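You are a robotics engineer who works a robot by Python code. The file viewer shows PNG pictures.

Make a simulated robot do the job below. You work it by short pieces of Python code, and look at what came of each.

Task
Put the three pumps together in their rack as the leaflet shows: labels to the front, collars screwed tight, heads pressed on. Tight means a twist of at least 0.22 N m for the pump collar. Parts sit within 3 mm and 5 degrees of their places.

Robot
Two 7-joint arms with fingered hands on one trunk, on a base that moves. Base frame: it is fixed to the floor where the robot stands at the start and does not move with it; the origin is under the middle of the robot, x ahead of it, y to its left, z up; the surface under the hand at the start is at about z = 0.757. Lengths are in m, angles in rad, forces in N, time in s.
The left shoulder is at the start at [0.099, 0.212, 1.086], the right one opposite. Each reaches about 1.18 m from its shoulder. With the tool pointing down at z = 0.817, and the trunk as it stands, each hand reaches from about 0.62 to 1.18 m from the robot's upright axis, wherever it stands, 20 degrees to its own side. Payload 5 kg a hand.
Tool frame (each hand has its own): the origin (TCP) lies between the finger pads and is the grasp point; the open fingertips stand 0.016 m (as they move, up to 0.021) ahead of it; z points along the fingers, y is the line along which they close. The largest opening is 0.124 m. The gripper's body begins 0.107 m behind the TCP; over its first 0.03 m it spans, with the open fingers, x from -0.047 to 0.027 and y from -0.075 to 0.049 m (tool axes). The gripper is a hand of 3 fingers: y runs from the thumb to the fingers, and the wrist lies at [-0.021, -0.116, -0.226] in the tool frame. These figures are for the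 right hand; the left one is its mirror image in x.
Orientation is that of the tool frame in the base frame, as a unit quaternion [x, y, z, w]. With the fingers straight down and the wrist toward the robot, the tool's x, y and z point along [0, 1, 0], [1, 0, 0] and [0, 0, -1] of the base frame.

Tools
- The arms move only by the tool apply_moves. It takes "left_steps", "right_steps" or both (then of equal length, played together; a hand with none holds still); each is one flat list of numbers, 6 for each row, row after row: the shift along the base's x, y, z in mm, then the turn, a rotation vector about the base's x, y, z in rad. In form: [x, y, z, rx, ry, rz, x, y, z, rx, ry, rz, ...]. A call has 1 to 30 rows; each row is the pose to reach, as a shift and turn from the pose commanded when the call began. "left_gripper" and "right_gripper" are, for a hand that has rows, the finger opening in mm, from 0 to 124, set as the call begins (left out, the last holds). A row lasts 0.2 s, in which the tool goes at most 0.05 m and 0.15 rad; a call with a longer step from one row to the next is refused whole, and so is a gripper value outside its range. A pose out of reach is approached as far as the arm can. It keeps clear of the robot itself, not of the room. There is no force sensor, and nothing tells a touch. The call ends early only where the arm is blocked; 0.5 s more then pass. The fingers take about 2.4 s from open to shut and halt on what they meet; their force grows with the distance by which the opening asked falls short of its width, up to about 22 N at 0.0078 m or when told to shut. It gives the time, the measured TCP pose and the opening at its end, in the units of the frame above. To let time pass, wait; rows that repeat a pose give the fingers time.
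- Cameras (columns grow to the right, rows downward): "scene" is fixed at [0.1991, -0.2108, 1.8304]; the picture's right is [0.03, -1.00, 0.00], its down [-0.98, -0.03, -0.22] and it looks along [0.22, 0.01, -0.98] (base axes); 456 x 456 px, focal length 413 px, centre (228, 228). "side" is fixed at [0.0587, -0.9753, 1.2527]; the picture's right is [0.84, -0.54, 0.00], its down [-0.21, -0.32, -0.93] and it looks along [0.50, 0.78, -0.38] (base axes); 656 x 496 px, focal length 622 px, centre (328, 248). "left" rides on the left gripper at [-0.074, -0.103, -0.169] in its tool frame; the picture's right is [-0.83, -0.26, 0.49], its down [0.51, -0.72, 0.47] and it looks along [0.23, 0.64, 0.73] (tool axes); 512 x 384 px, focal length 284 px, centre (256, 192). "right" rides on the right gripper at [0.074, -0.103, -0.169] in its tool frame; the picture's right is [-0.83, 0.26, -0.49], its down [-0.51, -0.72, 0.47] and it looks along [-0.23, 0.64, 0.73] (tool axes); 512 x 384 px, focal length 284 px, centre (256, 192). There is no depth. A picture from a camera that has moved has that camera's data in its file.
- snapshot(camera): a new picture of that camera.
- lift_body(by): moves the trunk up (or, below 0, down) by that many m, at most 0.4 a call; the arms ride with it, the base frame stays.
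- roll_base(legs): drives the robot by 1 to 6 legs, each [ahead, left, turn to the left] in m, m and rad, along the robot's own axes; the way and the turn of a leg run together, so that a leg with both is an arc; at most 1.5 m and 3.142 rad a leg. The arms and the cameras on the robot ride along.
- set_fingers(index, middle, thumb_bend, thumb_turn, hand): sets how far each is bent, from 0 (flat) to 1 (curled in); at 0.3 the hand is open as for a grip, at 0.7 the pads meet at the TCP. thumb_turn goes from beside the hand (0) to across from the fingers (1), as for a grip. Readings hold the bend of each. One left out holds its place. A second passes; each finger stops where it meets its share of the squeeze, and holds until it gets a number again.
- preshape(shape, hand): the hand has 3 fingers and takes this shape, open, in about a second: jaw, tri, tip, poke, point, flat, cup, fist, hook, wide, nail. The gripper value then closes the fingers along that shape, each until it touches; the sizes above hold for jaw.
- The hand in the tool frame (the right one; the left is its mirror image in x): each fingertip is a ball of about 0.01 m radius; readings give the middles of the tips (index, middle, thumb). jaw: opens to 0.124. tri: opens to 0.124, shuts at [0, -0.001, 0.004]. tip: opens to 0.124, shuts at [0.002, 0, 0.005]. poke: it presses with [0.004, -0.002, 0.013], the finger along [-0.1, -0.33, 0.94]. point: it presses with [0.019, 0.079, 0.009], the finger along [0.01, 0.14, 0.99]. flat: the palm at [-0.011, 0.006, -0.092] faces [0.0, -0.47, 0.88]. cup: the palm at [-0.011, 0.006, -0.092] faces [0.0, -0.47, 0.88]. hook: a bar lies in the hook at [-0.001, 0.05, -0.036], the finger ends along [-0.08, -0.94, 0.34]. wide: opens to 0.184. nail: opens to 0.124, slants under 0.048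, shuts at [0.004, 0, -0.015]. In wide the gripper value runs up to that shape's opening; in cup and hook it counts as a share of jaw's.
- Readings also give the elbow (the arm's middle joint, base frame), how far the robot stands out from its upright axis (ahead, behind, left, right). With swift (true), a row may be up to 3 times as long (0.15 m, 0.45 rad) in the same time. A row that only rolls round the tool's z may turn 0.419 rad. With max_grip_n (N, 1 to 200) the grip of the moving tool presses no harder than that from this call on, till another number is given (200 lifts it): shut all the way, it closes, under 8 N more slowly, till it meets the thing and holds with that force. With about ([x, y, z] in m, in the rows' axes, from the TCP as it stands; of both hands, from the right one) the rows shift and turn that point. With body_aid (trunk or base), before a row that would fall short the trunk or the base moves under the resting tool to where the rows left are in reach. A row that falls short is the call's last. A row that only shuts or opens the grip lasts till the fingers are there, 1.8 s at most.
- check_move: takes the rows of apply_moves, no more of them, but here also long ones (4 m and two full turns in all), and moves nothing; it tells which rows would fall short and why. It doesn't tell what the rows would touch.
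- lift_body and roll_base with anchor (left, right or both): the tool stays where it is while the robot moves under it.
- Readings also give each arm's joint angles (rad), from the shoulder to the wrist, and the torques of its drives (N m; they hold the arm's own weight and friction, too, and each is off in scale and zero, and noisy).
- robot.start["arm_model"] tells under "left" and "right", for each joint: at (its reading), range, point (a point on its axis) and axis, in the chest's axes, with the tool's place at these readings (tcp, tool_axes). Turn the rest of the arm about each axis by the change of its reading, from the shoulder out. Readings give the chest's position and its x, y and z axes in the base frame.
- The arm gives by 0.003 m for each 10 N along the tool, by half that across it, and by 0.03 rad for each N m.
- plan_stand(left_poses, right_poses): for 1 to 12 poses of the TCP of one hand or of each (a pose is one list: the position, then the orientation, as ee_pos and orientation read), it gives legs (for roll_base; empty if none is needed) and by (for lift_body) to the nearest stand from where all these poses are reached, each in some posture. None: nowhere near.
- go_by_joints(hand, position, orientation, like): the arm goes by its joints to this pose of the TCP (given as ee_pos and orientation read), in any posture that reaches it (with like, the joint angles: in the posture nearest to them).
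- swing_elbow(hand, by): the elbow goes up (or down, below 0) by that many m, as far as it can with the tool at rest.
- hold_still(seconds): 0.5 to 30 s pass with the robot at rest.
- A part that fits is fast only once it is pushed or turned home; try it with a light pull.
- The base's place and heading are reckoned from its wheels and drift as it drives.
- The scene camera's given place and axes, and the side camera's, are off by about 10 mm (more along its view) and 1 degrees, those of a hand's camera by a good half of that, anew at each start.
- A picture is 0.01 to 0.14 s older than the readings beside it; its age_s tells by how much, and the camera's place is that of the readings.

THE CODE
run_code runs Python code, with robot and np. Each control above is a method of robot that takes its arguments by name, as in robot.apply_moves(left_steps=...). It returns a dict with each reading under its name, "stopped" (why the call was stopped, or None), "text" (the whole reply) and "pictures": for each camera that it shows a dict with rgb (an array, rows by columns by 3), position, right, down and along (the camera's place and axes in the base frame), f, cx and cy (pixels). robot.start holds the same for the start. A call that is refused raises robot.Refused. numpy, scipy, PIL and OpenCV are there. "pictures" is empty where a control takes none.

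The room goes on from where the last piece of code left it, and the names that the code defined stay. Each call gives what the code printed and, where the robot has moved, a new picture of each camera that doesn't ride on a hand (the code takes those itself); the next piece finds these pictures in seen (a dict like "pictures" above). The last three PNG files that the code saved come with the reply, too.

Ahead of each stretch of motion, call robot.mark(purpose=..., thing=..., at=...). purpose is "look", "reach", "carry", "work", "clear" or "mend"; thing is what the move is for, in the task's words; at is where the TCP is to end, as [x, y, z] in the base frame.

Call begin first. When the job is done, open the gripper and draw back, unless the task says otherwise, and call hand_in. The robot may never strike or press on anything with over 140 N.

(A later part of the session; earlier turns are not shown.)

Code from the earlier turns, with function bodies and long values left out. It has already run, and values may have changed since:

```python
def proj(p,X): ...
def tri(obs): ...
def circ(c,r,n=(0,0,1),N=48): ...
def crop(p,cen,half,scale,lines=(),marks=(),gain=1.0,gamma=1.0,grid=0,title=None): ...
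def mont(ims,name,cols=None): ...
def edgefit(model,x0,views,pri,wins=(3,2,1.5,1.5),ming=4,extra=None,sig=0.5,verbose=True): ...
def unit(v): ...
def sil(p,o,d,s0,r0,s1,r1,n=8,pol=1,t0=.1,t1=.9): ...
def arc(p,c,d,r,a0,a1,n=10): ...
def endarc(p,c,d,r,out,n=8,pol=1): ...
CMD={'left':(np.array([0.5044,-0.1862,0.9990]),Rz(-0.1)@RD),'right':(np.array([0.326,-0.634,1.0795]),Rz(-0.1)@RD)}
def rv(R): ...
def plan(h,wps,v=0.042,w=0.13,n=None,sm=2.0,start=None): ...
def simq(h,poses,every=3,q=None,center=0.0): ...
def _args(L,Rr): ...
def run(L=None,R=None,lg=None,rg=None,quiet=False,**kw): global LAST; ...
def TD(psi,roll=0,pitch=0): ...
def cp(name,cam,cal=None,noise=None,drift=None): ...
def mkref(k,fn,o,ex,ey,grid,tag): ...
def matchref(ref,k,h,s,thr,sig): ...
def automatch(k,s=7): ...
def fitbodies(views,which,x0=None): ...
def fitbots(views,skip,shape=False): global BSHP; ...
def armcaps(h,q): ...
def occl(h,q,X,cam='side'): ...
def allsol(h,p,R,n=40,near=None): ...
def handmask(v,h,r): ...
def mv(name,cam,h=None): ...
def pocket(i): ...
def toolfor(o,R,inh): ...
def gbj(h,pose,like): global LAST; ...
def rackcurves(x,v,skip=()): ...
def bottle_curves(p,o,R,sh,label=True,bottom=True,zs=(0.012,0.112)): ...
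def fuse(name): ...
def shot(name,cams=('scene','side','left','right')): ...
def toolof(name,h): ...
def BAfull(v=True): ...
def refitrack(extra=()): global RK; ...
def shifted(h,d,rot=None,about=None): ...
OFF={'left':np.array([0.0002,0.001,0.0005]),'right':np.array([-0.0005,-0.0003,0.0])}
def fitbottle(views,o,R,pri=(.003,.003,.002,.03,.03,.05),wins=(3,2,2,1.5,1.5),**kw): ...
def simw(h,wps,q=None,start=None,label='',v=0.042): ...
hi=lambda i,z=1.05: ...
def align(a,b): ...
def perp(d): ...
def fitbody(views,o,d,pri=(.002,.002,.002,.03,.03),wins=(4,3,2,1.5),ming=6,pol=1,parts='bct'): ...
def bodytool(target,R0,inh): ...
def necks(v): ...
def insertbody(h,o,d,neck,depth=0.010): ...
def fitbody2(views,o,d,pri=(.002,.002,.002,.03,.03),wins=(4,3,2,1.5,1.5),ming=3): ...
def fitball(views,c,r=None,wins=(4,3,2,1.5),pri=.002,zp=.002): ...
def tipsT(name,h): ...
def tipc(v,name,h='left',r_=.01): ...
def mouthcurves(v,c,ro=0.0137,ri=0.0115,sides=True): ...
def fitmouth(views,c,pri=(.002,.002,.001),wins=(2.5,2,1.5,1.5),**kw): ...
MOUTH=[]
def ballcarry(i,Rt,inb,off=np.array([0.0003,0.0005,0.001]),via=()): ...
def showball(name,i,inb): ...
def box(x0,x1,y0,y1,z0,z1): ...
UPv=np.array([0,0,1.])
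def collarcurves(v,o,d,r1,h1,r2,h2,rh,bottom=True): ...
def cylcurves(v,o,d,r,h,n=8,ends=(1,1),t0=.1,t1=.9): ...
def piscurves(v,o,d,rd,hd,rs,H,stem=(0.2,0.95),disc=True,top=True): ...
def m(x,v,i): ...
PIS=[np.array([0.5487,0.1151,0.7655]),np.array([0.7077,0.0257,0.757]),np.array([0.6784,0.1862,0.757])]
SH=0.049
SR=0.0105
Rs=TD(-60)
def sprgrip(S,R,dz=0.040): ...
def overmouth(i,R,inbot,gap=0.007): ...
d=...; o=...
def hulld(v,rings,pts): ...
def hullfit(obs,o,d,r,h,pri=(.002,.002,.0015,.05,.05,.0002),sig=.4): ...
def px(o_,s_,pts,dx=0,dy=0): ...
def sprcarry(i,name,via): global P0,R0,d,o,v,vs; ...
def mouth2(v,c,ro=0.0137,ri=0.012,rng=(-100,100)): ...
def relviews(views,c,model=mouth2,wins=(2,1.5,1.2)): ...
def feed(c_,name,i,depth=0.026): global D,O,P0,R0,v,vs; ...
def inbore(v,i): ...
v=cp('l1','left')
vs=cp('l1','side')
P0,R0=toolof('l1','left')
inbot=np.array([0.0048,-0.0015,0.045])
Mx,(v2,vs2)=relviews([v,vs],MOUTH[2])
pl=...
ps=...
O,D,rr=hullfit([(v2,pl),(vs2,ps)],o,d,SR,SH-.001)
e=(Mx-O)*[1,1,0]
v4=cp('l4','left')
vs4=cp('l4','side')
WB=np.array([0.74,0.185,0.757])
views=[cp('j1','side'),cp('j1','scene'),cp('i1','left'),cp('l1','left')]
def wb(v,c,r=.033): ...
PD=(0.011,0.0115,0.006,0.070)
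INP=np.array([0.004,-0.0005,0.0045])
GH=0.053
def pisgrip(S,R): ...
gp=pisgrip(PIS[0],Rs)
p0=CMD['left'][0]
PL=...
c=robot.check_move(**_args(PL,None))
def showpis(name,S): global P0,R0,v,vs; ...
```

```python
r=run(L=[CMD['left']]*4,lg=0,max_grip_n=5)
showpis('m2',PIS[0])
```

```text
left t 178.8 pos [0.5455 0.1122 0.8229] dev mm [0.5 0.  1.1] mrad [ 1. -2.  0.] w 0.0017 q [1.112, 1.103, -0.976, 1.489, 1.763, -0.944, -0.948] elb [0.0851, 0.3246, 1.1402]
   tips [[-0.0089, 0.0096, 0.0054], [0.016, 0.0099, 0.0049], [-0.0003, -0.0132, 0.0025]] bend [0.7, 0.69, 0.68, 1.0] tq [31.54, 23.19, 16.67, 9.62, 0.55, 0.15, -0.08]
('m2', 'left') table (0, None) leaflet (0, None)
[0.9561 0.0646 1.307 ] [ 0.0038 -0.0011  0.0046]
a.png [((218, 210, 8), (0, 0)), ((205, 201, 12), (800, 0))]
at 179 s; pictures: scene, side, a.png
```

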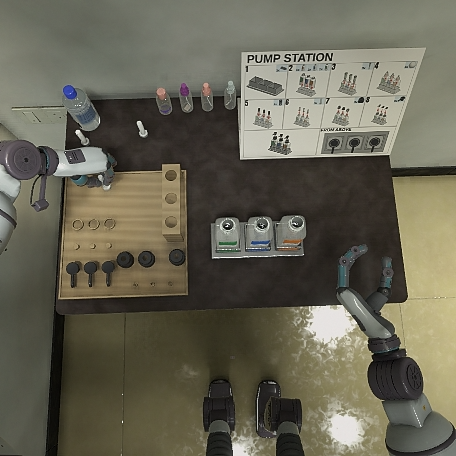

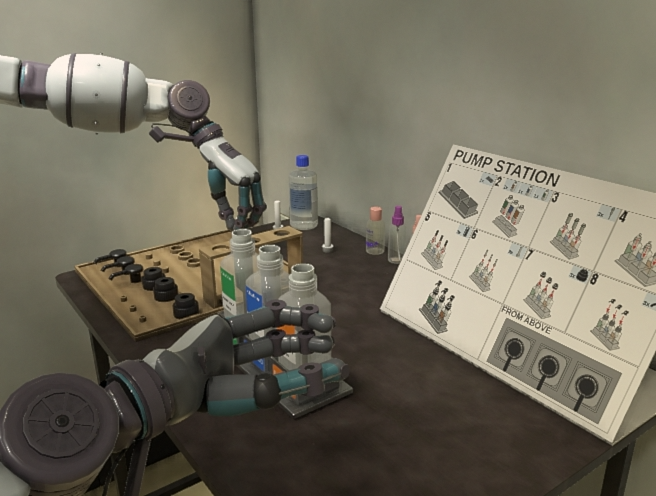

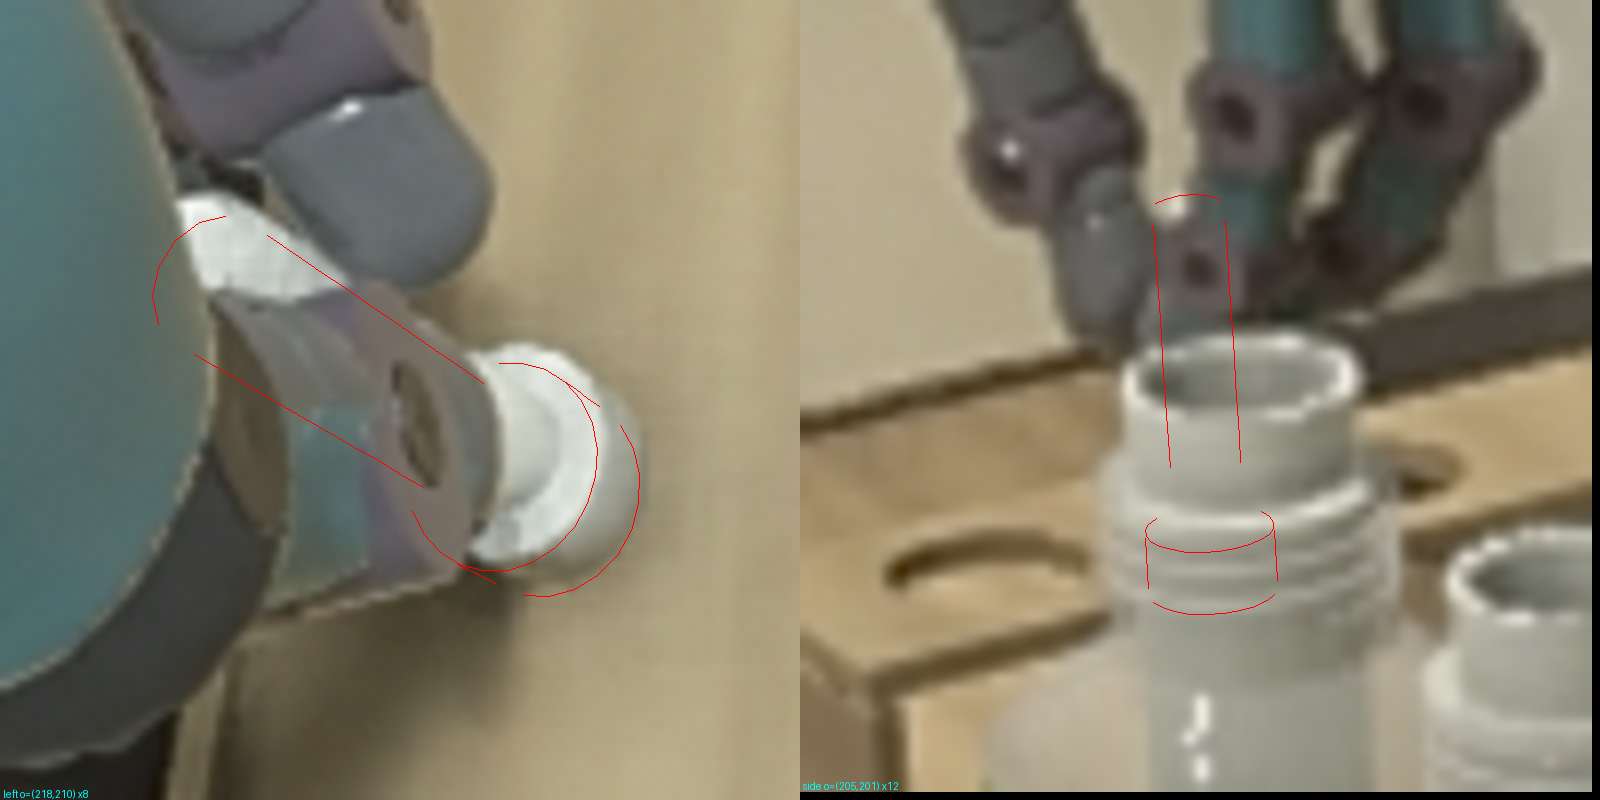

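```python
def piscarry(i,name,via,Rt=None,lift=(0,0,0.03),inb=None,ind=(0,0,-1)):
    global v,vs,P0,R0,o,d
    Rt=Rs if Rt is None else Rt;inb=inbot if inb is None else inb
    p0=CMD['left'][0];tp=overmouth(i,Rt,inb)
    PL=plan('left',[(p0+lift,None,0.018),*via,(tp+[0.004,0.005,0.016],Rt,0.045),(tp,Rt,0.012)],sm=1.5)
    print(tp,len(PL));simq('left',PL,4)
    c=robot.check_move(**_args(PL,None));print(c['text'])
    assert 'every row' in c['text']
    robot.mark(purpose='carry',thing='piston',at=[float(x) for x in tp-[0,0,0.032]])
    r=run(L=PL)
    shot(name,('scene','side','left','right'));automatch((name,'left'));BAfull(None)
    v=cp(name,'left');vs=cp(name,'side');P0,R0=toolof(name,'left');print((P0-CMD['left'][0])*1000)
    o=P0+R0@inb;d=R0@ind
    mont([crop(w,o+[0,0,.018],hf,s_,[c for c,_ in piscurves(w,o,d,*PD)]+[(circ(MOUTH[i],.0137),(0,255,255))],gamma=.8) for w,hf,s_ in((v,(50,50),8),(vs,(33,33),12))],'a.png')
inbot=np.array([0.004,0.0008,0.0576])
piscarry(2,'m3',[((0.538,0.06,0.925),Rs,0.045),((0.475,-0.17,1.018),Rs,0.048)])
```

```text
[ 0.4102 -0.3737  1.0028] 17
l 3 [0.54  0.073 0.905] [ 1.2   1.14 -0.97  1.64  1.71 -1.   -0.77] err 0.0 marg 0.87 elb [0.08 0.33 1.17]
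l 7 [ 0.498 -0.085  0.984] [ 1.31  1.07 -1.01  1.95  1.48 -1.06 -0.3 ] err 0.0 marg 0.56 elb [0.12 0.31 1.17]
l 11 [ 0.45  -0.253  1.018] [ 1.4   0.83 -1.08  2.12  1.23 -1.18  0.13] err 0.0 marg 0.4 elb [0.21 0.24 1.15]
l 15 [ 0.411 -0.373  1.006] [ 1.42  0.6  -1.17  2.14  1.03 -1.26  0.36] err 0.0 marg 0.37 elb [0.27 0.15 1.11]
l 16 [ 0.41  -0.374  1.003] [ 1.41  0.6  -1.17  2.14  1.02 -1.26  0.37] err 0.0 marg 0.37 elb [0.27 0.15 1.11]
every row is in reach
left fingertips at the last pose, as now bent (base frame): [[0.407, -0.385, 0.999], [0.429, -0.374, 0.999], [0.402, -0.362, 1.001]]
left t 182.5 pos [ 0.4092 -0.3725  1.0031] dev mm [-1.   1.2  0.3] mrad [-4.  1.  0.] w 0.0016 q [1.401, 0.6, -1.164, 2.143, 1.025, -1.26, 0.363] elb [0.2676, 0.154, 1.1118]
   tips [[-0.0088, 0.0083, 0.0041], [0.016, 0.0099, 0.0049], [-0.0004, -0.0126, 0.0041]] bend [0.71, 0.7, 0.69, 1.0] tq [35.78, 4.5, 16.12, 10.36, -0.77, 0.95, -0.04]
('m3', 'left') table (17, array([ 0.7, -2.2])) leaflet (6, array([ 1.4, -2.3]))
[-0.3838  1.4455  0.5941]
a.png [((226, 214, 8), (0, 0)), ((268, 217, 12), (800, 0))]
at 183 s; pictures: scene, side, a.png
```

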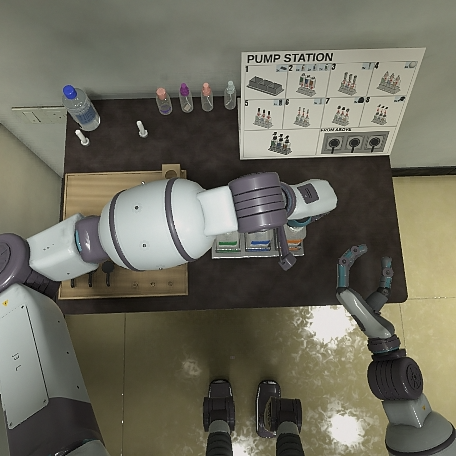

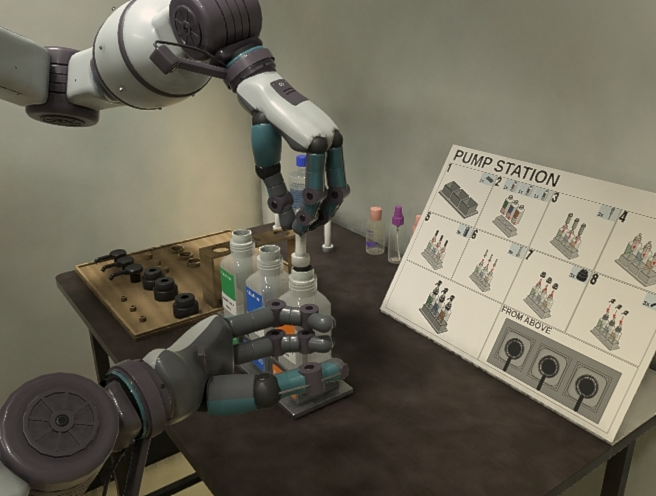

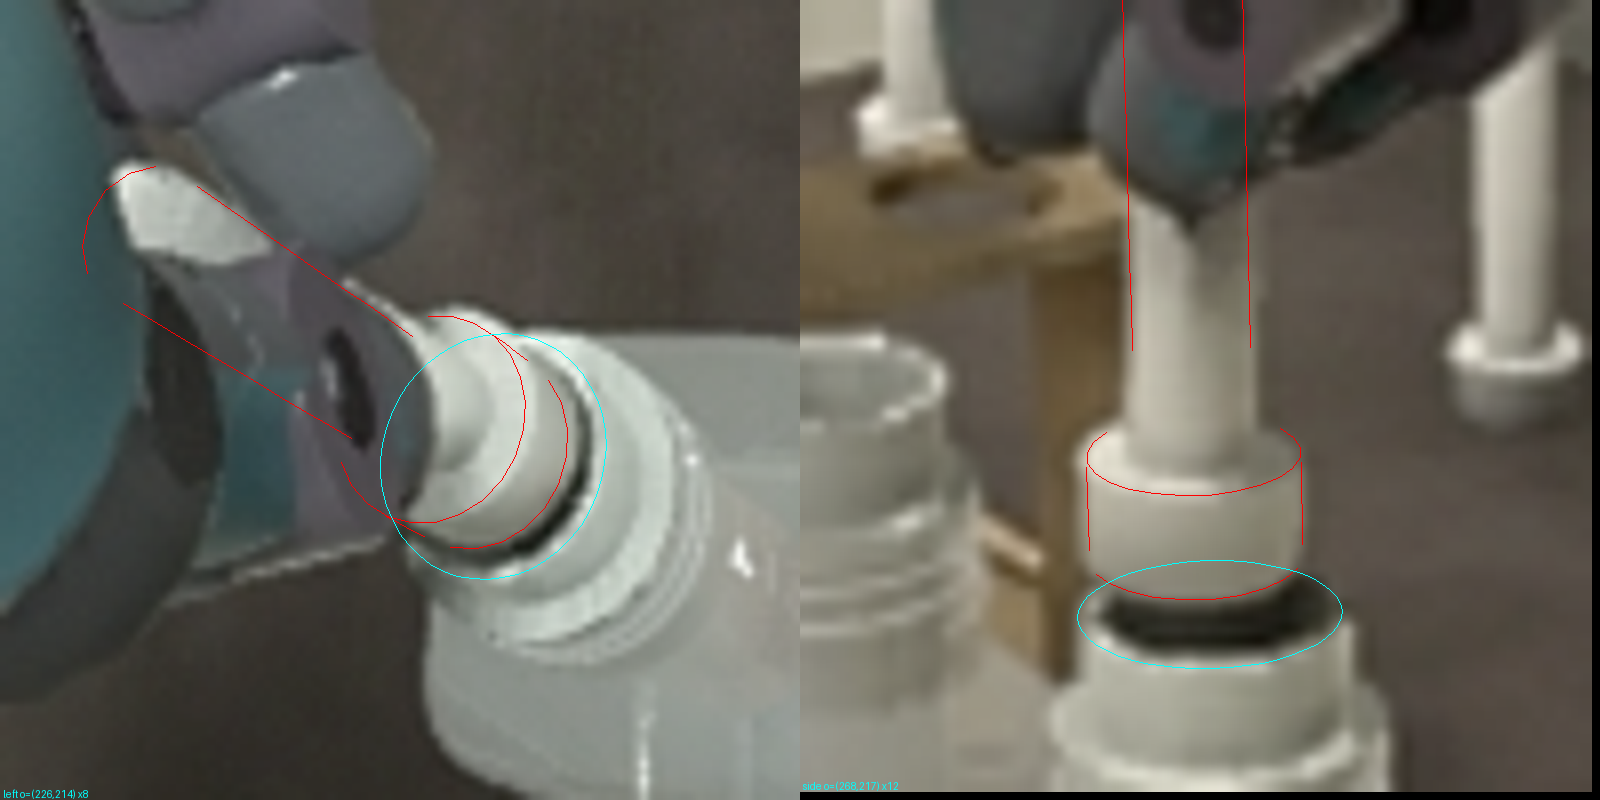

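```python
def heldpis(v,O,D,rd=0.0115,hd=0.0115,rs=0.0063,H=0.07):
    if v['cam']=='left':
        s=sil(v,O,D,hd,rs,H,rs,5,t0=.75,t1=.97);s=[min(s,key=lambda c:proj(v,c[0])[:,1].mean())]
        e=endarc(v,O+D*H,D,rs,1,14);uv=proj(v,e[0]);k=np.argsort(uv[:,1])[:5];k.sort()
        return s+[(e[0][k],e[1])]+[(arc(v,O,D,rd,-80,80,22),endarc(v,O,D,rd,-1)[1])]+[(arc(v,O+D*hd,D,rd,-135,-90,6),0),(arc(v,O+D*hd,D,rd,90,135,6),0)]+sil(v,O,D,0,rd,hd,rd,4)+[(arc(v,O+D*hd,D,rd,-70,70,14),0)]
    return sil(v,O,D,hd,rs,0.04,rs,10,t0=.25,t1=.95)+sil(v,O,D,0,rd,hd,rd,8)+[endarc(v,O,D,rd,-1,10)]+[(arc(v,O+D*hd,D,rd,-60,60,10),0)]
def fitheld(views,o,d,rd=0.0115,free_r=False):
    a,b=perp(d)
    def un(x):return o+x[:3],unit(d+a*x[3]+b*x[4]),rd+x[5]
    x,s,T=edgefit(lambda x,v,i:heldpis(v,*un(x)),np.zeros(6),views,[.002,.002,.0015,.04,.04,.0005 if free_r else 0],wins=(2.5,2,1.5,1.2),ming=3)
    print(np.round(x*1000,1),np.round(s*1000,2));return (*un(x),T)
def pisalign(name,i,free_r=False):
    global Mx,O,D,v2,vs2
    Mx,(v2,vs2)=relviews([mv(name,'left'),cp(name,'side')],MOUTH[i],model=lambda v,c:mouth2(v,c,rng=(-70,70)))
    O,D,rd,T=fitheld([v2,vs2],o,d,free_r=free_r);print('rel mouth',(O-Mx)*1000,'D',D,'in tool',R0.T@(O-P0),R0.T@D,rd)
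    mont([crop(w,O+[0,0,.012],hf,s_,[c for c,_ in heldpis(w,O,D,rd)]+[(c,(0,255,255)) for c,_ in mouth2(w,Mx)],gamma=.9) for w,hf,s_ in((v2,(40,40),10),(vs2,(25,25),16))],'a.png')
pisalign('m3',2,True)
```

```text
fit [(22, 22, 0.2), (37, 38, 0.27)]
left shift px [0.25 0.01]
side shift px [ 0.71 -0.11]
mouth [ 0.4145 -0.3715  0.9395] [-0.09    0.3089  0.0713]
fit [(40, 66, 0.13), (56, 56, 0.3)]
[ -1.3  -0.6   0.5  12.8 -16.5  -0.3] [0.17 0.12 0.2  6.52 8.41 0.09]
rel mouth [-2.1875 -0.0358  6.7905] D [0.018  0.0148 0.9997] in tool [0.0026 0.0006 0.0571] [ 0.0207 -0.0028 -0.9998] 0.011197383762821023
a.png [((241, 225, 10), (0, 0)), ((276, 229, 16), (800, 0))]
at 183 s; pictures: a.png
```

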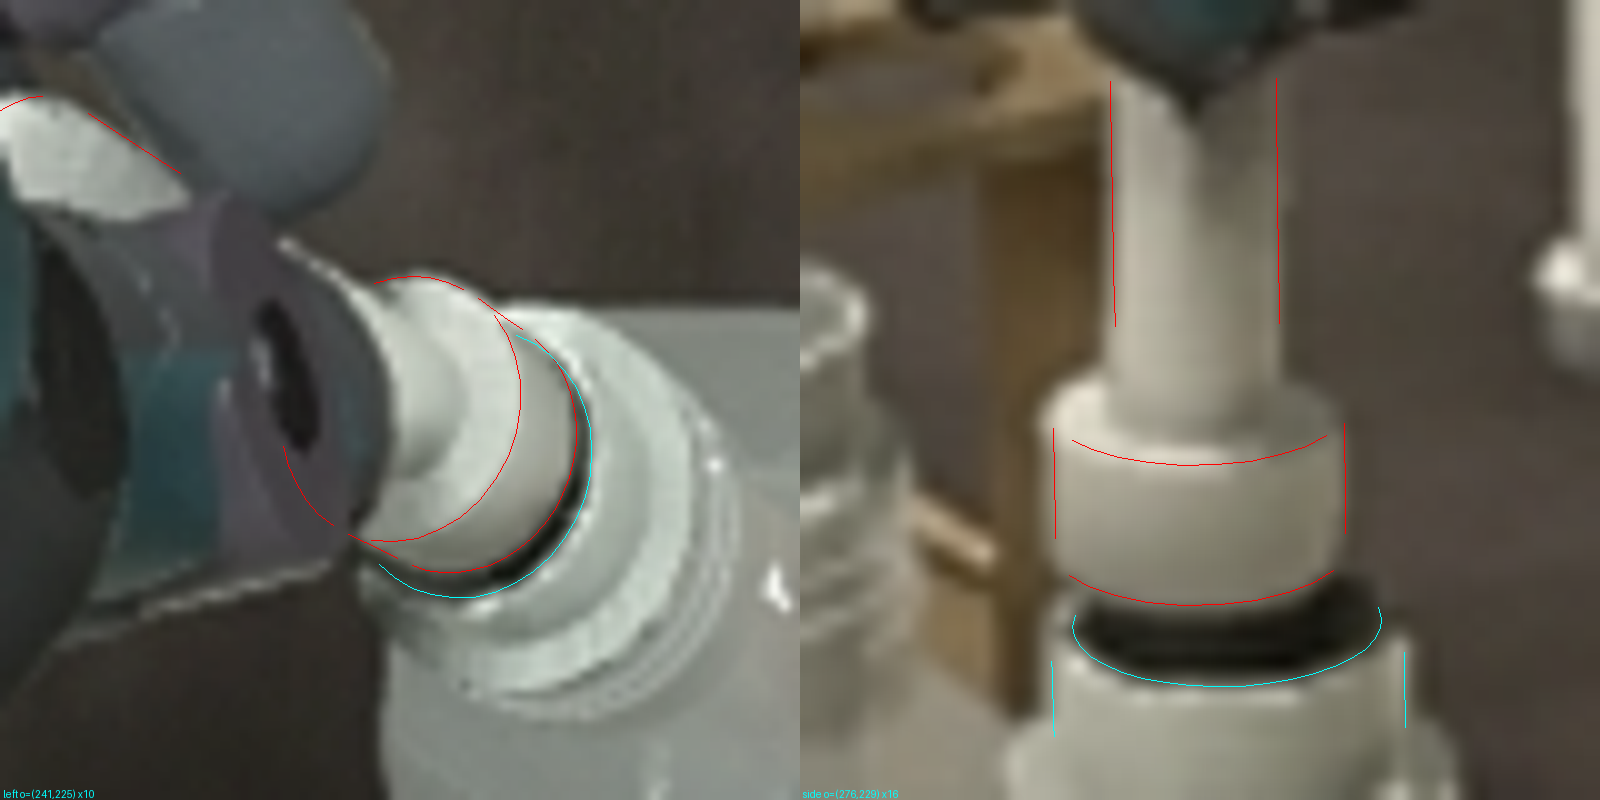

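```python
MOUTH[2]=Mx
def pisstep(dp,name,i,rot=None,vv=0.004):
    global v,vs,P0,R0,o,d
    inO,inD=R0.T@(O-P0),R0.T@D
    p,R_=shifted('left',dp,rot,O-(P0-CMD['left'][0]))
    r=run(L=plan('left',[(p,R_,vv)],sm=1))
    shot(name,('scene','side','left'));automatch((name,'left'));BAfull(None)
    v=cp(name,'left');vs=cp(name,'side');P0,R0=toolof(name,'left');print((P0-CMD['left'][0])*1000)
    o=P0+R0@inO;d=R0@inD
pisstep([0.0023,-0.0002,-0.0045],'m4',2,rot=align(D,UPv))
pisalign('m4',2,True)
```

```text
left t 183.6 pos [ 0.4104 -0.3743  0.9992] dev mm [-1.1  0.4  1. ] mrad [-1.  3.  2.] w 0.0016 q [1.403, 0.593, -1.176, 2.143, 0.997, -1.269, 0.365] elb [0.2688, 0.1477, 1.1083]
   tips [[-0.0088, 0.0083, 0.0041], [0.016, 0.0099, 0.0049], [-0.0004, -0.0126, 0.0041]] bend [0.71, 0.7, 0.69, 1.0] tq [36.11, 4.25, 15.96, 9.94, -0.59, 0.9, -0.14]
('m4', 'left') table (19, array([ 0.2, -1.4])) leaflet (6, array([ 0.7, -1.6]))
[-0.2265  0.4934  0.9525]
fit [(22, 22, 0.21), (37, 38, 0.26)]
left shift px [0.18 0.06]
side shift px [ 0.68 -0.07]
mouth [ 0.4145 -0.3717  0.9393] [ 0.0272 -0.2115 -0.1841]
fit [(39, 66, 0.12), (48, 56, 0.17)]
[  0.    0.2   0.2 -26.7  14.1  -0.3] [ 0.16  0.16  0.21 16.21 11.1   0.09]
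rel mouth [ 0.2559 -0.6193  3.0752] D [-0.014  -0.0289  0.9995] in tool [0.0027 0.0004 0.0569] [-0.0049  0.0132 -0.9999] 0.0111701387106577
a.png [((240, 226, 10), (0, 0)), ((278, 232, 16), (800, 0))]
at 184 s; pictures: scene, side, a.png
```

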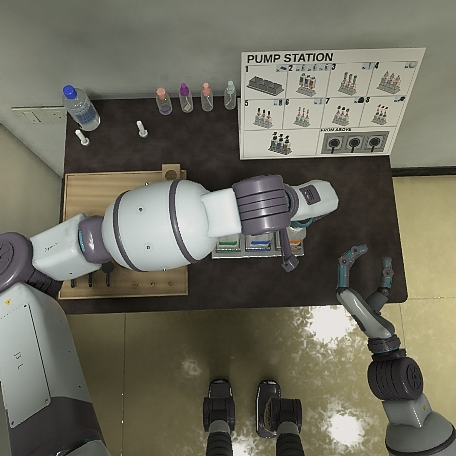

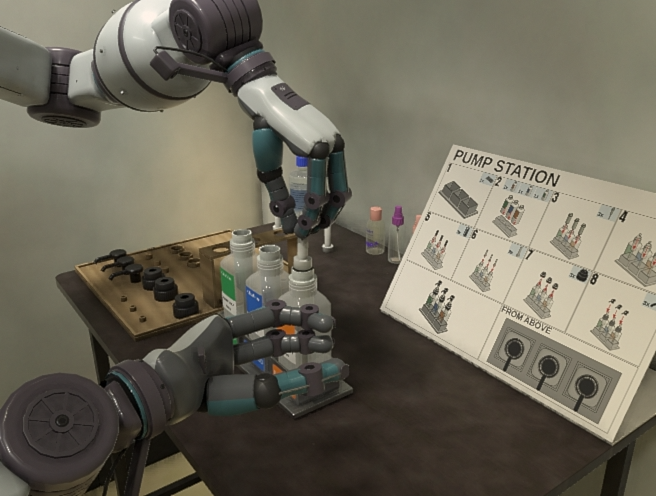

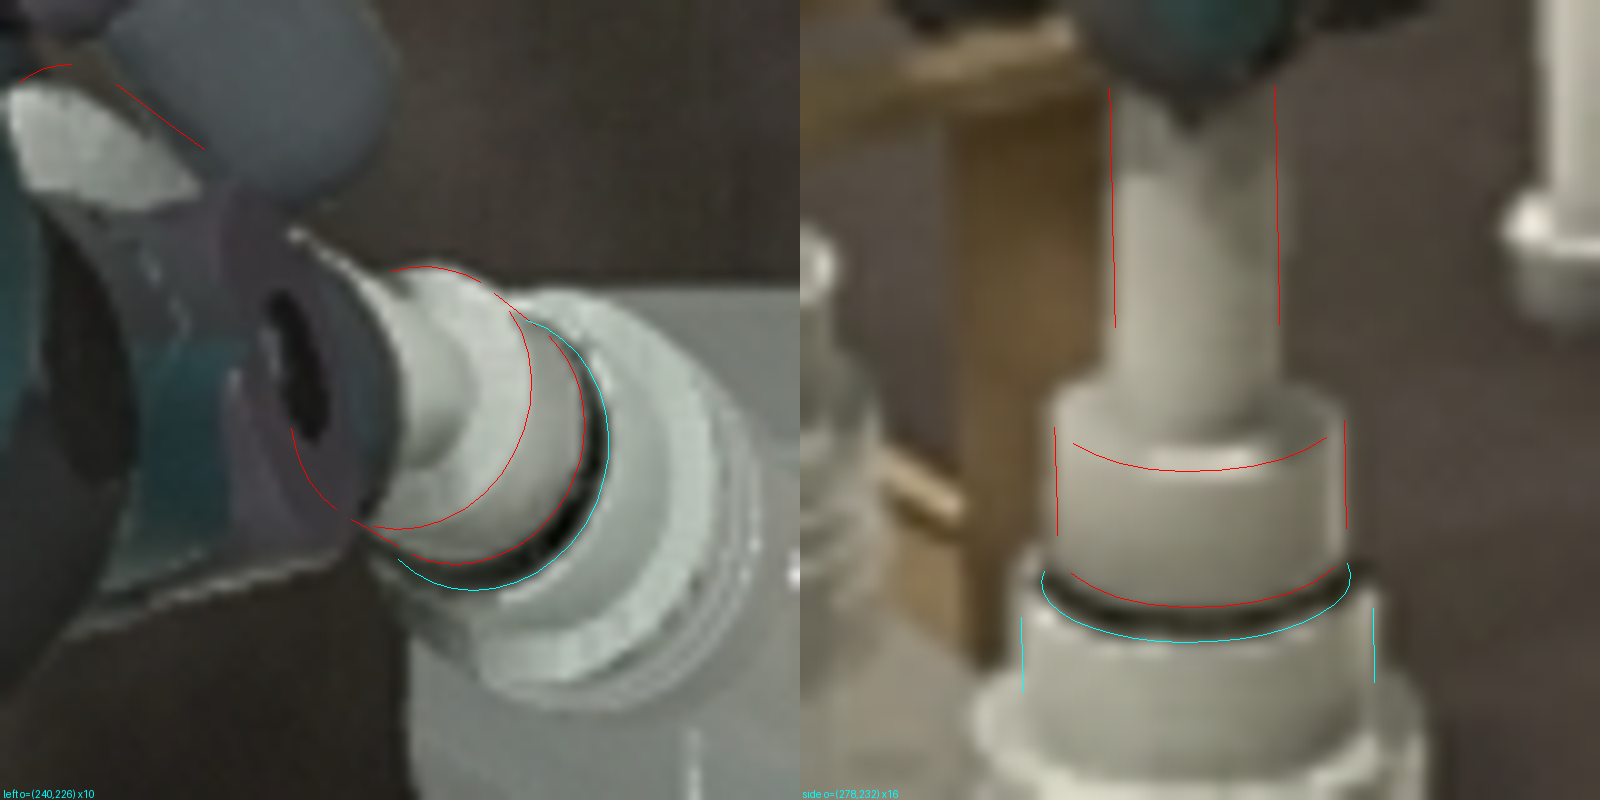

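```python
def pisfeed(c_,name,i,depth=0.025):
    global v,vs,P0,R0,O,D
    p0=CMD['left'][0];c_=np.array(c_)
    PL=plan('left',[(p0+c_+[0,0,-0.001],None,0.002),(p0+c_+[0,0,-0.008],None,0.004),(p0+c_+[0,0,-depth],None,0.007)],sm=1)
    r=run(L=PL)
    shot(name,('scene','side','left'));automatch((name,'left'));BAfull(None)
    inO,inD=R0.T@(O-P0),R0.T@D
    v=cp(name,'left');vs=cp(name,'side');P0,R0=toolof(name,'left');print((P0-CMD['left'][0])*1000)
    O=P0+R0@inO;D=R0@inD
    mont([crop(w,MOUTH[i]+[0,0,.015],hf,s_,[c for c,_ in piscurves(w,O,D,*PD)]+[(circ(MOUTH[i],.0137),(0,255,255))],gamma=.8) for w,hf,s_ in((v,(50,50),8),(vs,(33,33),12))],'a.png')
D=UPv.copy()
pisfeed([-0.00015,0.0005,0],'m5',2)
```

```text
left t 185.1 pos [ 0.4104 -0.3732  0.9741] dev mm [-1.   1.   0.9] mrad [-1.  3.  2.] w 0.0016 q [1.368, 0.599, -1.192, 2.133, 0.96, -1.239, 0.353] elb [0.2609, 0.1519, 1.0969]
   tips [[-0.0088, 0.0083, 0.0041], [0.016, 0.0099, 0.0049], [-0.0004, -0.0126, 0.0041]] bend [0.71, 0.7, 0.69, 1.0] tq [35.79, 4.59, 15.66, 10.84, -0.74, 1.0, -0.02]
('m5', 'left') table (17, array([-0.6, -0.9])) leaflet (4, array([ 0.3, -1.2]))
[-0.3279  1.1268  1.0394]
a.png [((216, 207, 8), (0, 0)), ((269, 224, 12), (800, 0))]
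at 185 s; pictures: scene, side, a.png
```

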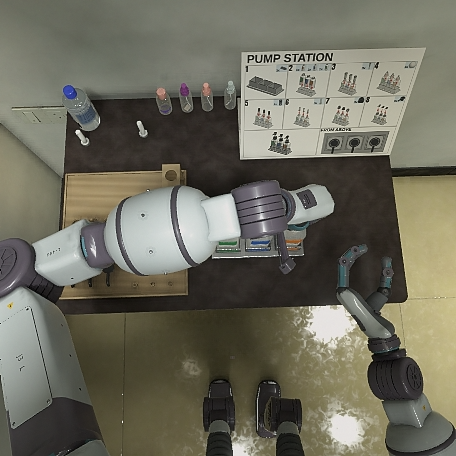

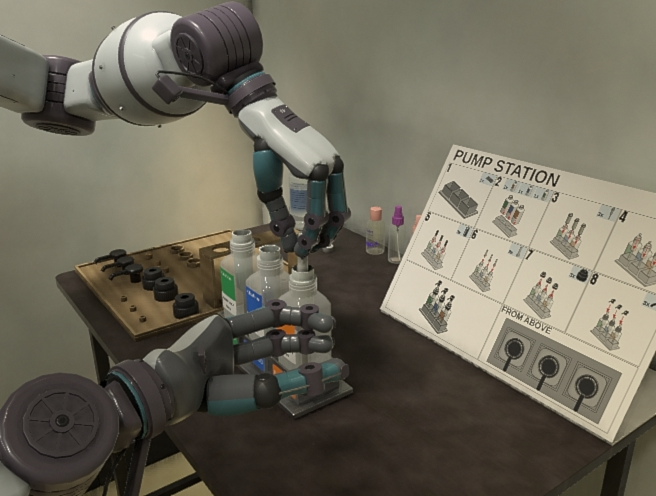

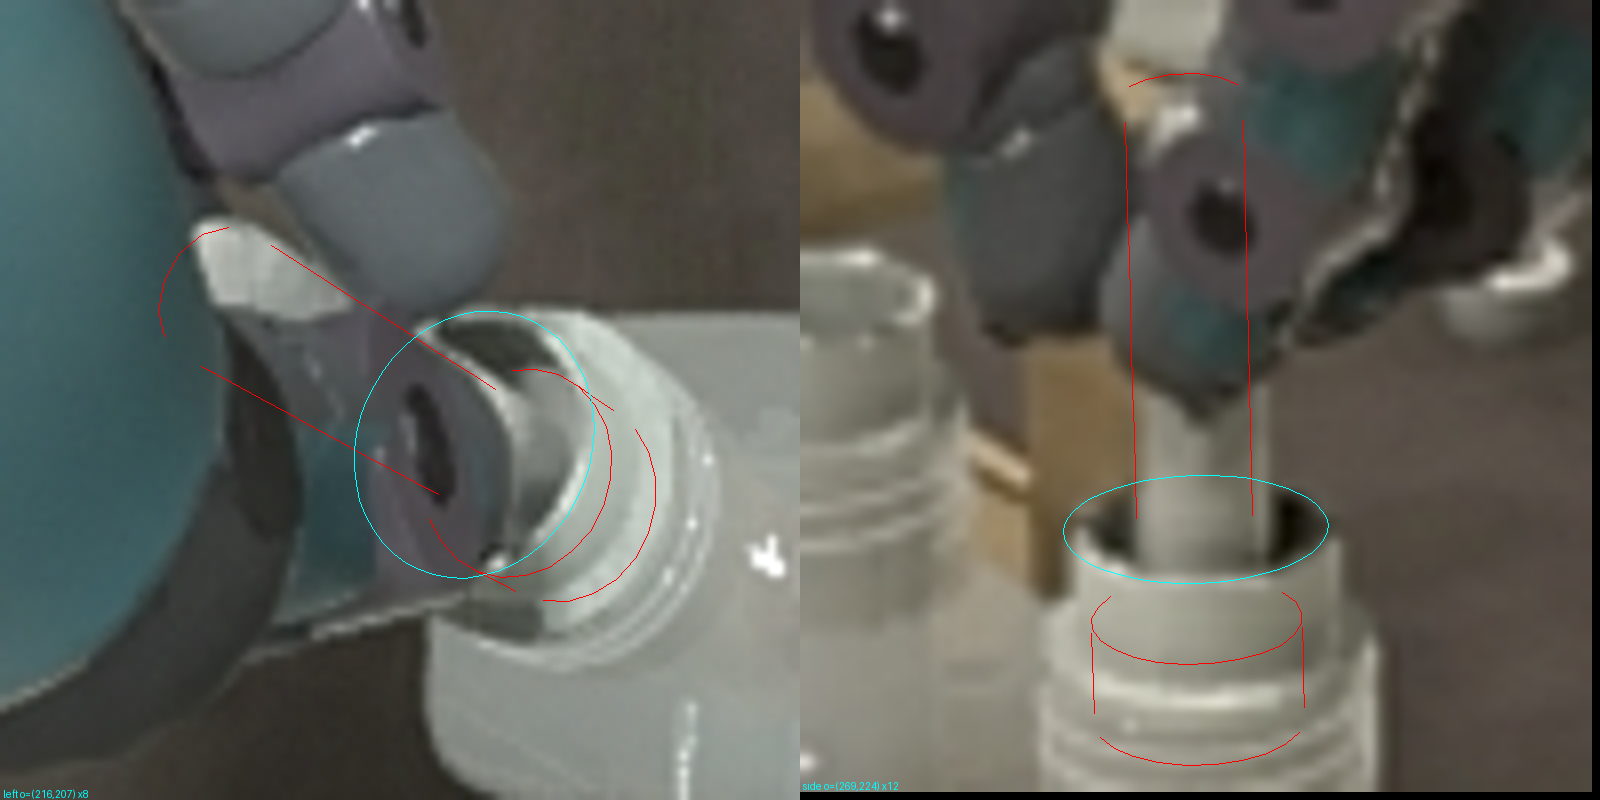

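```python
r=run(L=plan('left',[(CMD['left'][0]-[0,0,0.008],None,0.005)],sm=.5))
robot.mark(purpose='clear',thing='piston',at=[float(x) for x in CMD['left'][0]])
r=run(L=[CMD['left']]*2,lg=30)
shot('m6',('scene','side','left'));automatch(('m6','left'));BAfull(None)
v=cp('m6','left');vs=cp('m6','side');O=MOUTH[2]-[0,0,0.031]
mont([crop(w,MOUTH[2]+[0,0,.015],hf,s_,[c for c,_ in piscurves(w,O,UPv,*PD,disc=False,stem=(.35,1))]+[(circ(MOUTH[2],.0137),(0,255,255))],gamma=.8) for w,hf,s_ in((v,(50,50),8),(vs,(33,33),12))],'a.png')
for psi,pit,S in((-75,0,PIS[1]),(-85,0,PIS[1]),(-90,0,PIS[2]),(-100,0,PIS[2]),(-90,-10,PIS[2])):
    q,cur=simw('left',[(np.r_[S[:2],0.93],TD(psi,0,pit)),(S+[0,0,0.057],TD(psi,0,pit))],label=str((psi,pit)))
sc=cp('j1','scene');vs_=cp('j1','side')
print(tri([(sc,161,92),(vs_,375,208)]),tri([(sc,184,86),(vs_,397,208)]))
mont([crop(sc,(180,105),(50,35),8,grid=10),crop(vs_,(385,232),(50,35),8,grid=10)],'b.png')
```

```text
left t 186.2 pos [ 0.4111 -0.3739  0.9671] dev mm [-0.3  0.3  1.9] mrad [0. 1. 0.] w 0.0016 q [1.358, 0.6, -1.197, 2.129, 0.948, -1.23, 0.349] elb [0.2564, 0.1508, 1.0956]
   tips [[-0.0088, 0.0083, 0.0041], [0.016, 0.0099, 0.0049], [-0.0004, -0.0114, 0.0037]] bend [0.71, 0.7, 0.69, 1.0] tq [35.16, 5.23, 14.48, 11.25, -0.64, 0.52, -0.08]
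left t 188.0 pos [ 0.41   -0.373   0.9667] dev mm [-1.4  1.2  1.5] mrad [2. 2. 2.] w 0.0271 q [1.358, 0.6, -1.199, 2.128, 0.948, -1.229, 0.349] elb [0.2607, 0.1536, 1.0932]
   tips [[-0.0098, 0.0242, 0.005], [0.0151, 0.0243, 0.0046], [-0.0001, -0.0262, 0.0038]] bend [0.61, 0.6, 0.61, 1.0] tq [36.15, 4.27, 15.31, 11.25, -0.64, 1.0, -0.06]
('m6', 'left') table (17, array([-0.9, -1.8])) leaflet (3, array([ 0.1, -2.4]))
a.png [((211, 204, 8), (0, 0)), ((269, 224, 12), (800, 0))]
(-75, 0) l [0.71 0.03 0.93] [ 1.49  0.71 -1.02  0.99  1.75 -1.32 -1.19] err 0.0 marg 0.41 min|q6| 1.07 elb [0.26 0.2  1.16] max y 0.24 dq 1.6
(-75, 0) l [0.71 0.03 0.81] [ 1.4   0.62 -1.03  0.83  1.75 -1.23 -1.34] err 0.0 marg 0.71 min|q6| 1.23 elb [0.26 0.16 1.12] max y 0.19 dq 0.2
(-85, 0) l [0.71 0.03 0.93] [ 1.53  0.65 -1.04  0.88  1.79 -1.44 -1.38] err 0.0 marg 0.41 min|q6| 1.08 elb [0.28 0.18 1.17] max y 0.24 dq 1.8
(-85, 0) l [0.71 0.03 0.81] [ 1.44  0.56 -1.05  0.69  1.78 -1.35 -1.55] err 0.0 marg 0.59 min|q6| 1.35 elb [0.28 0.14 1.13] max y 0.17 dq 0.2
(-90, 0) l [0.68 0.19 0.93] [ 1.59  0.7  -1.05  0.59  1.82 -1.63 -1.74] err 0.0 marg 0.38 min|q6| 1.06 elb [0.27 0.19 1.19] max y 0.28 dq 2.3
(-90, 0) l [0.68 0.19 0.81] [ 1.54  0.55 -1.05  0.25  1.8  -1.56 -1.98] err 0.006 marg 0.22 min|q6| 1.56 elb [0.3  0.13 1.16] max y 0.19 dq 0.4
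(-100, 0) l [0.68 0.19 0.93] [ 1.65  0.6  -1.1   0.39  1.78 -1.75 -1.97] err 0.0 marg 0.26 min|q6| 1.07 elb [0.3  0.15 1.21] max y 0.27 dq 2.5
(-100, 0) l [0.68 0.19 0.81] [ 1.59  0.47 -1.07  0.1   1.73 -1.67 -2.18] err 0.02 marg 0.07 min|q6| 1.67 elb [0.32 0.1  1.18] max y 0.14 dq 0.3
(-90, -10) l [0.68 0.19 0.93] [ 1.49  0.84 -1.    0.86  1.86 -1.45 -1.73] err 0.0 marg 0.4 min|q6| 1.02 elb [0.22 0.24 1.18] max y 0.29 dq 2.1
(-90, -10) l [0.68 0.19 0.81] [ 1.4   0.73 -1.    0.66  1.86 -1.38 -1.91] err 0.0 marg 0.57 min|q6| 1.38 elb [0.24 0.21 1.13] max y 0.24 dq 0.2
(array([ 0.7851, -0.0323,  0.8538]), [array([-0.,  0.]), array([ 0.1, -0. ])]) (array([ 0.7929, -0.0939,  0.8701]), [array([-0.2,  0.5]), array([ 0.6, -0.3])])
b.png [((130, 70, 8), (0, 0)), ((335, 197, 8), (800, 0))]
at 188 s; pictures: scene, side, a.png, b.png
```

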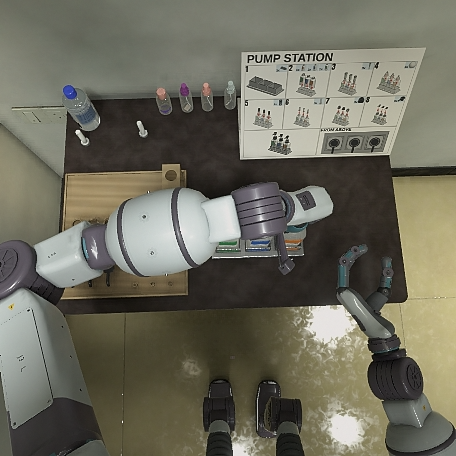

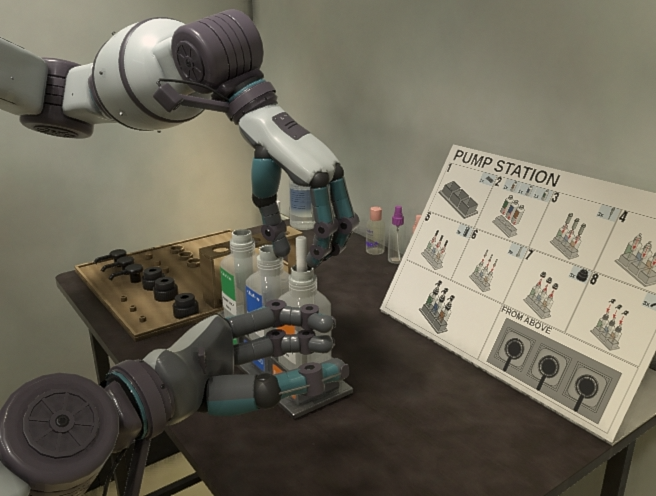

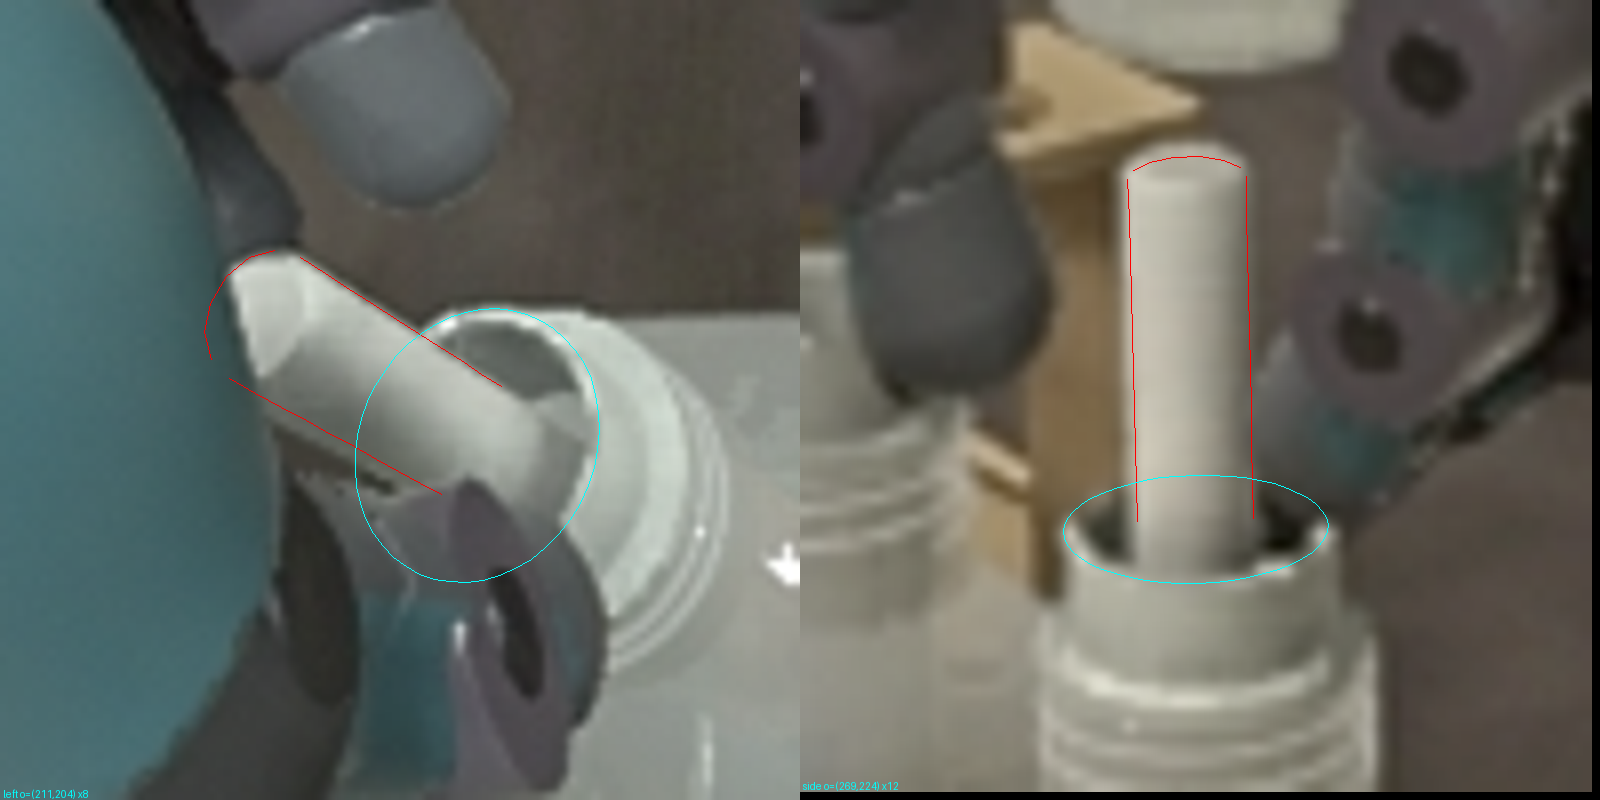

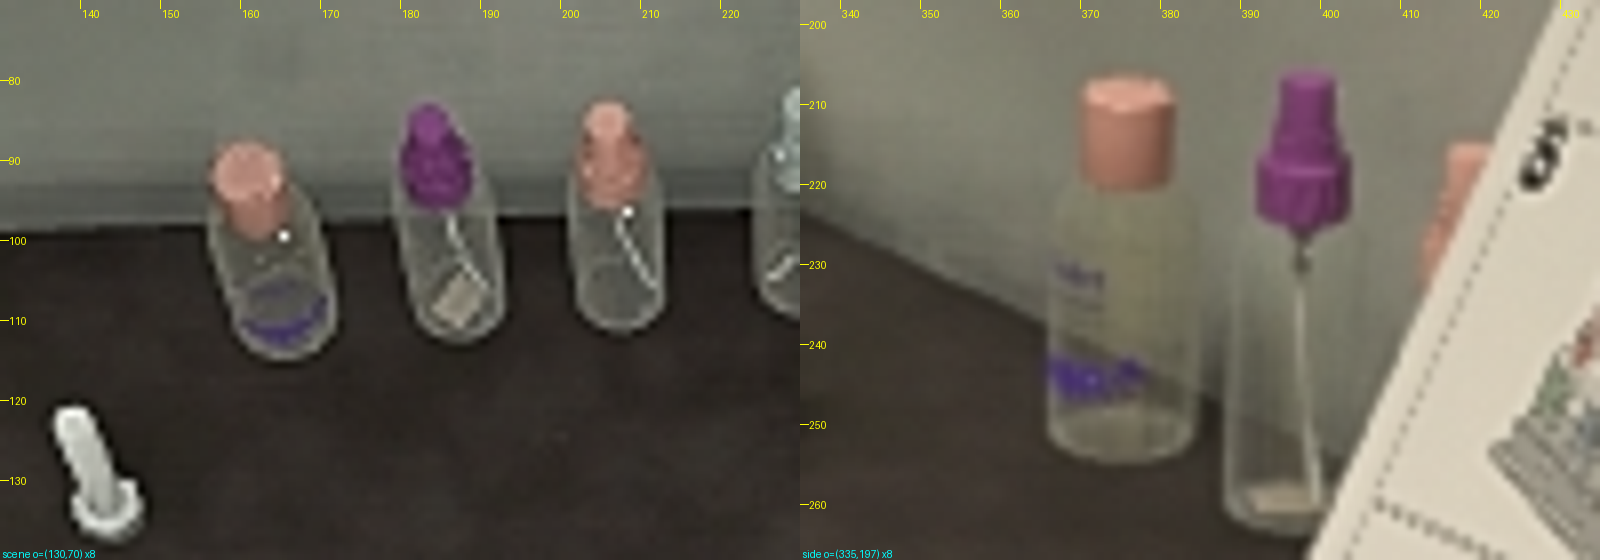

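```python
INP=np.array([0.004,0.0005,0.0045]);Rp=TD(-65)
gp=pisgrip(PIS[1],Rp);p0=CMD['left'][0]
PL=plan('left',[(p0+[0.022,0.0127,0.022],None,0.022),((0.53,-0.2,0.975),Rs,0.048),(gp+[-0.015,-0.008,0.085],Rp,0.048),(gp+[0,0,0.04],Rp,0.035),(gp,Rp,0.02)],sm=1.5)
print(gp,len(PL));simq('left',PL,3)
c=robot.check_move(**_args(PL,None));print(c['text'])
if 'every row' in c['text']:
    robot.mark(purpose='reach',thing='piston',at=[float(x) for x in gp])
    r=run(L=PL,lg=30)
    showpis('n1',PIS[1])
```

```text
[0.7034 0.024  0.8133] 17
l 2 [ 0.448 -0.338  0.985] [ 1.39  0.66 -1.16  2.08  1.06 -1.2   0.25] err 0.0 marg 0.44 elb [0.25 0.18 1.11]
l 5 [ 0.517 -0.221  0.976] [ 1.38  0.82 -1.1   1.93  1.28 -1.1  -0.06] err 0.0 marg 0.59 elb [0.21 0.24 1.14]
l 8 [ 0.594 -0.113  0.944] [ 1.37  0.86 -1.06  1.66  1.49 -1.07 -0.45] err 0.0 marg 0.86 elb [0.2  0.25 1.14]
l 11 [ 0.671 -0.007  0.906] [ 1.39  0.8  -1.03  1.27  1.66 -1.13 -0.87] err 0.0 marg 0.87 elb [0.22 0.23 1.14]
l 14 [0.703 0.024 0.836] [ 1.37  0.71 -1.02  1.01  1.7  -1.13 -1.09] err 0.0 marg 0.88 elb [0.24 0.2  1.12]
l 16 [0.703 0.024 0.813] [ 1.35  0.69 -1.02  0.97  1.7  -1.11 -1.12] err 0.0 marg 0.9 elb [0.24 0.19 1.11]
every row is in reach
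left fingertips at the last pose, as now bent (base frame): [[0.705, -0.001, 0.809], [0.727, 0.009, 0.809], [0.692, 0.048, 0.81]]
left t 192.1 pos [0.7044 0.0247 0.8143] dev mm [1.  0.7 1. ] mrad [0. 0. 1.] w 0.0271 q [1.34, 0.681, -0.993, 0.972, 1.676, -1.121, -1.114] elb [0.2393, 0.1899, 1.1061]
   tips [[-0.0098, 0.0242, 0.005], [0.0151, 0.0243, 0.0046], [-0.0001, -0.0262, 0.0038]] bend [0.6, 0.6, 0.61, 1.0] tq [45.42, 13.62, 13.32, 11.86, 0.82, 0.03, -0.08]
('n1', 'left') table (0, None) leaflet (0, None)
[1.0875 0.7411 0.6047] [0.0034 0.0005 0.0039]
a.png [((217, 208, 8), (0, 0)), ((294, 203, 12), (800, 0))]
at 192 s; pictures: scene, side, a.png
```

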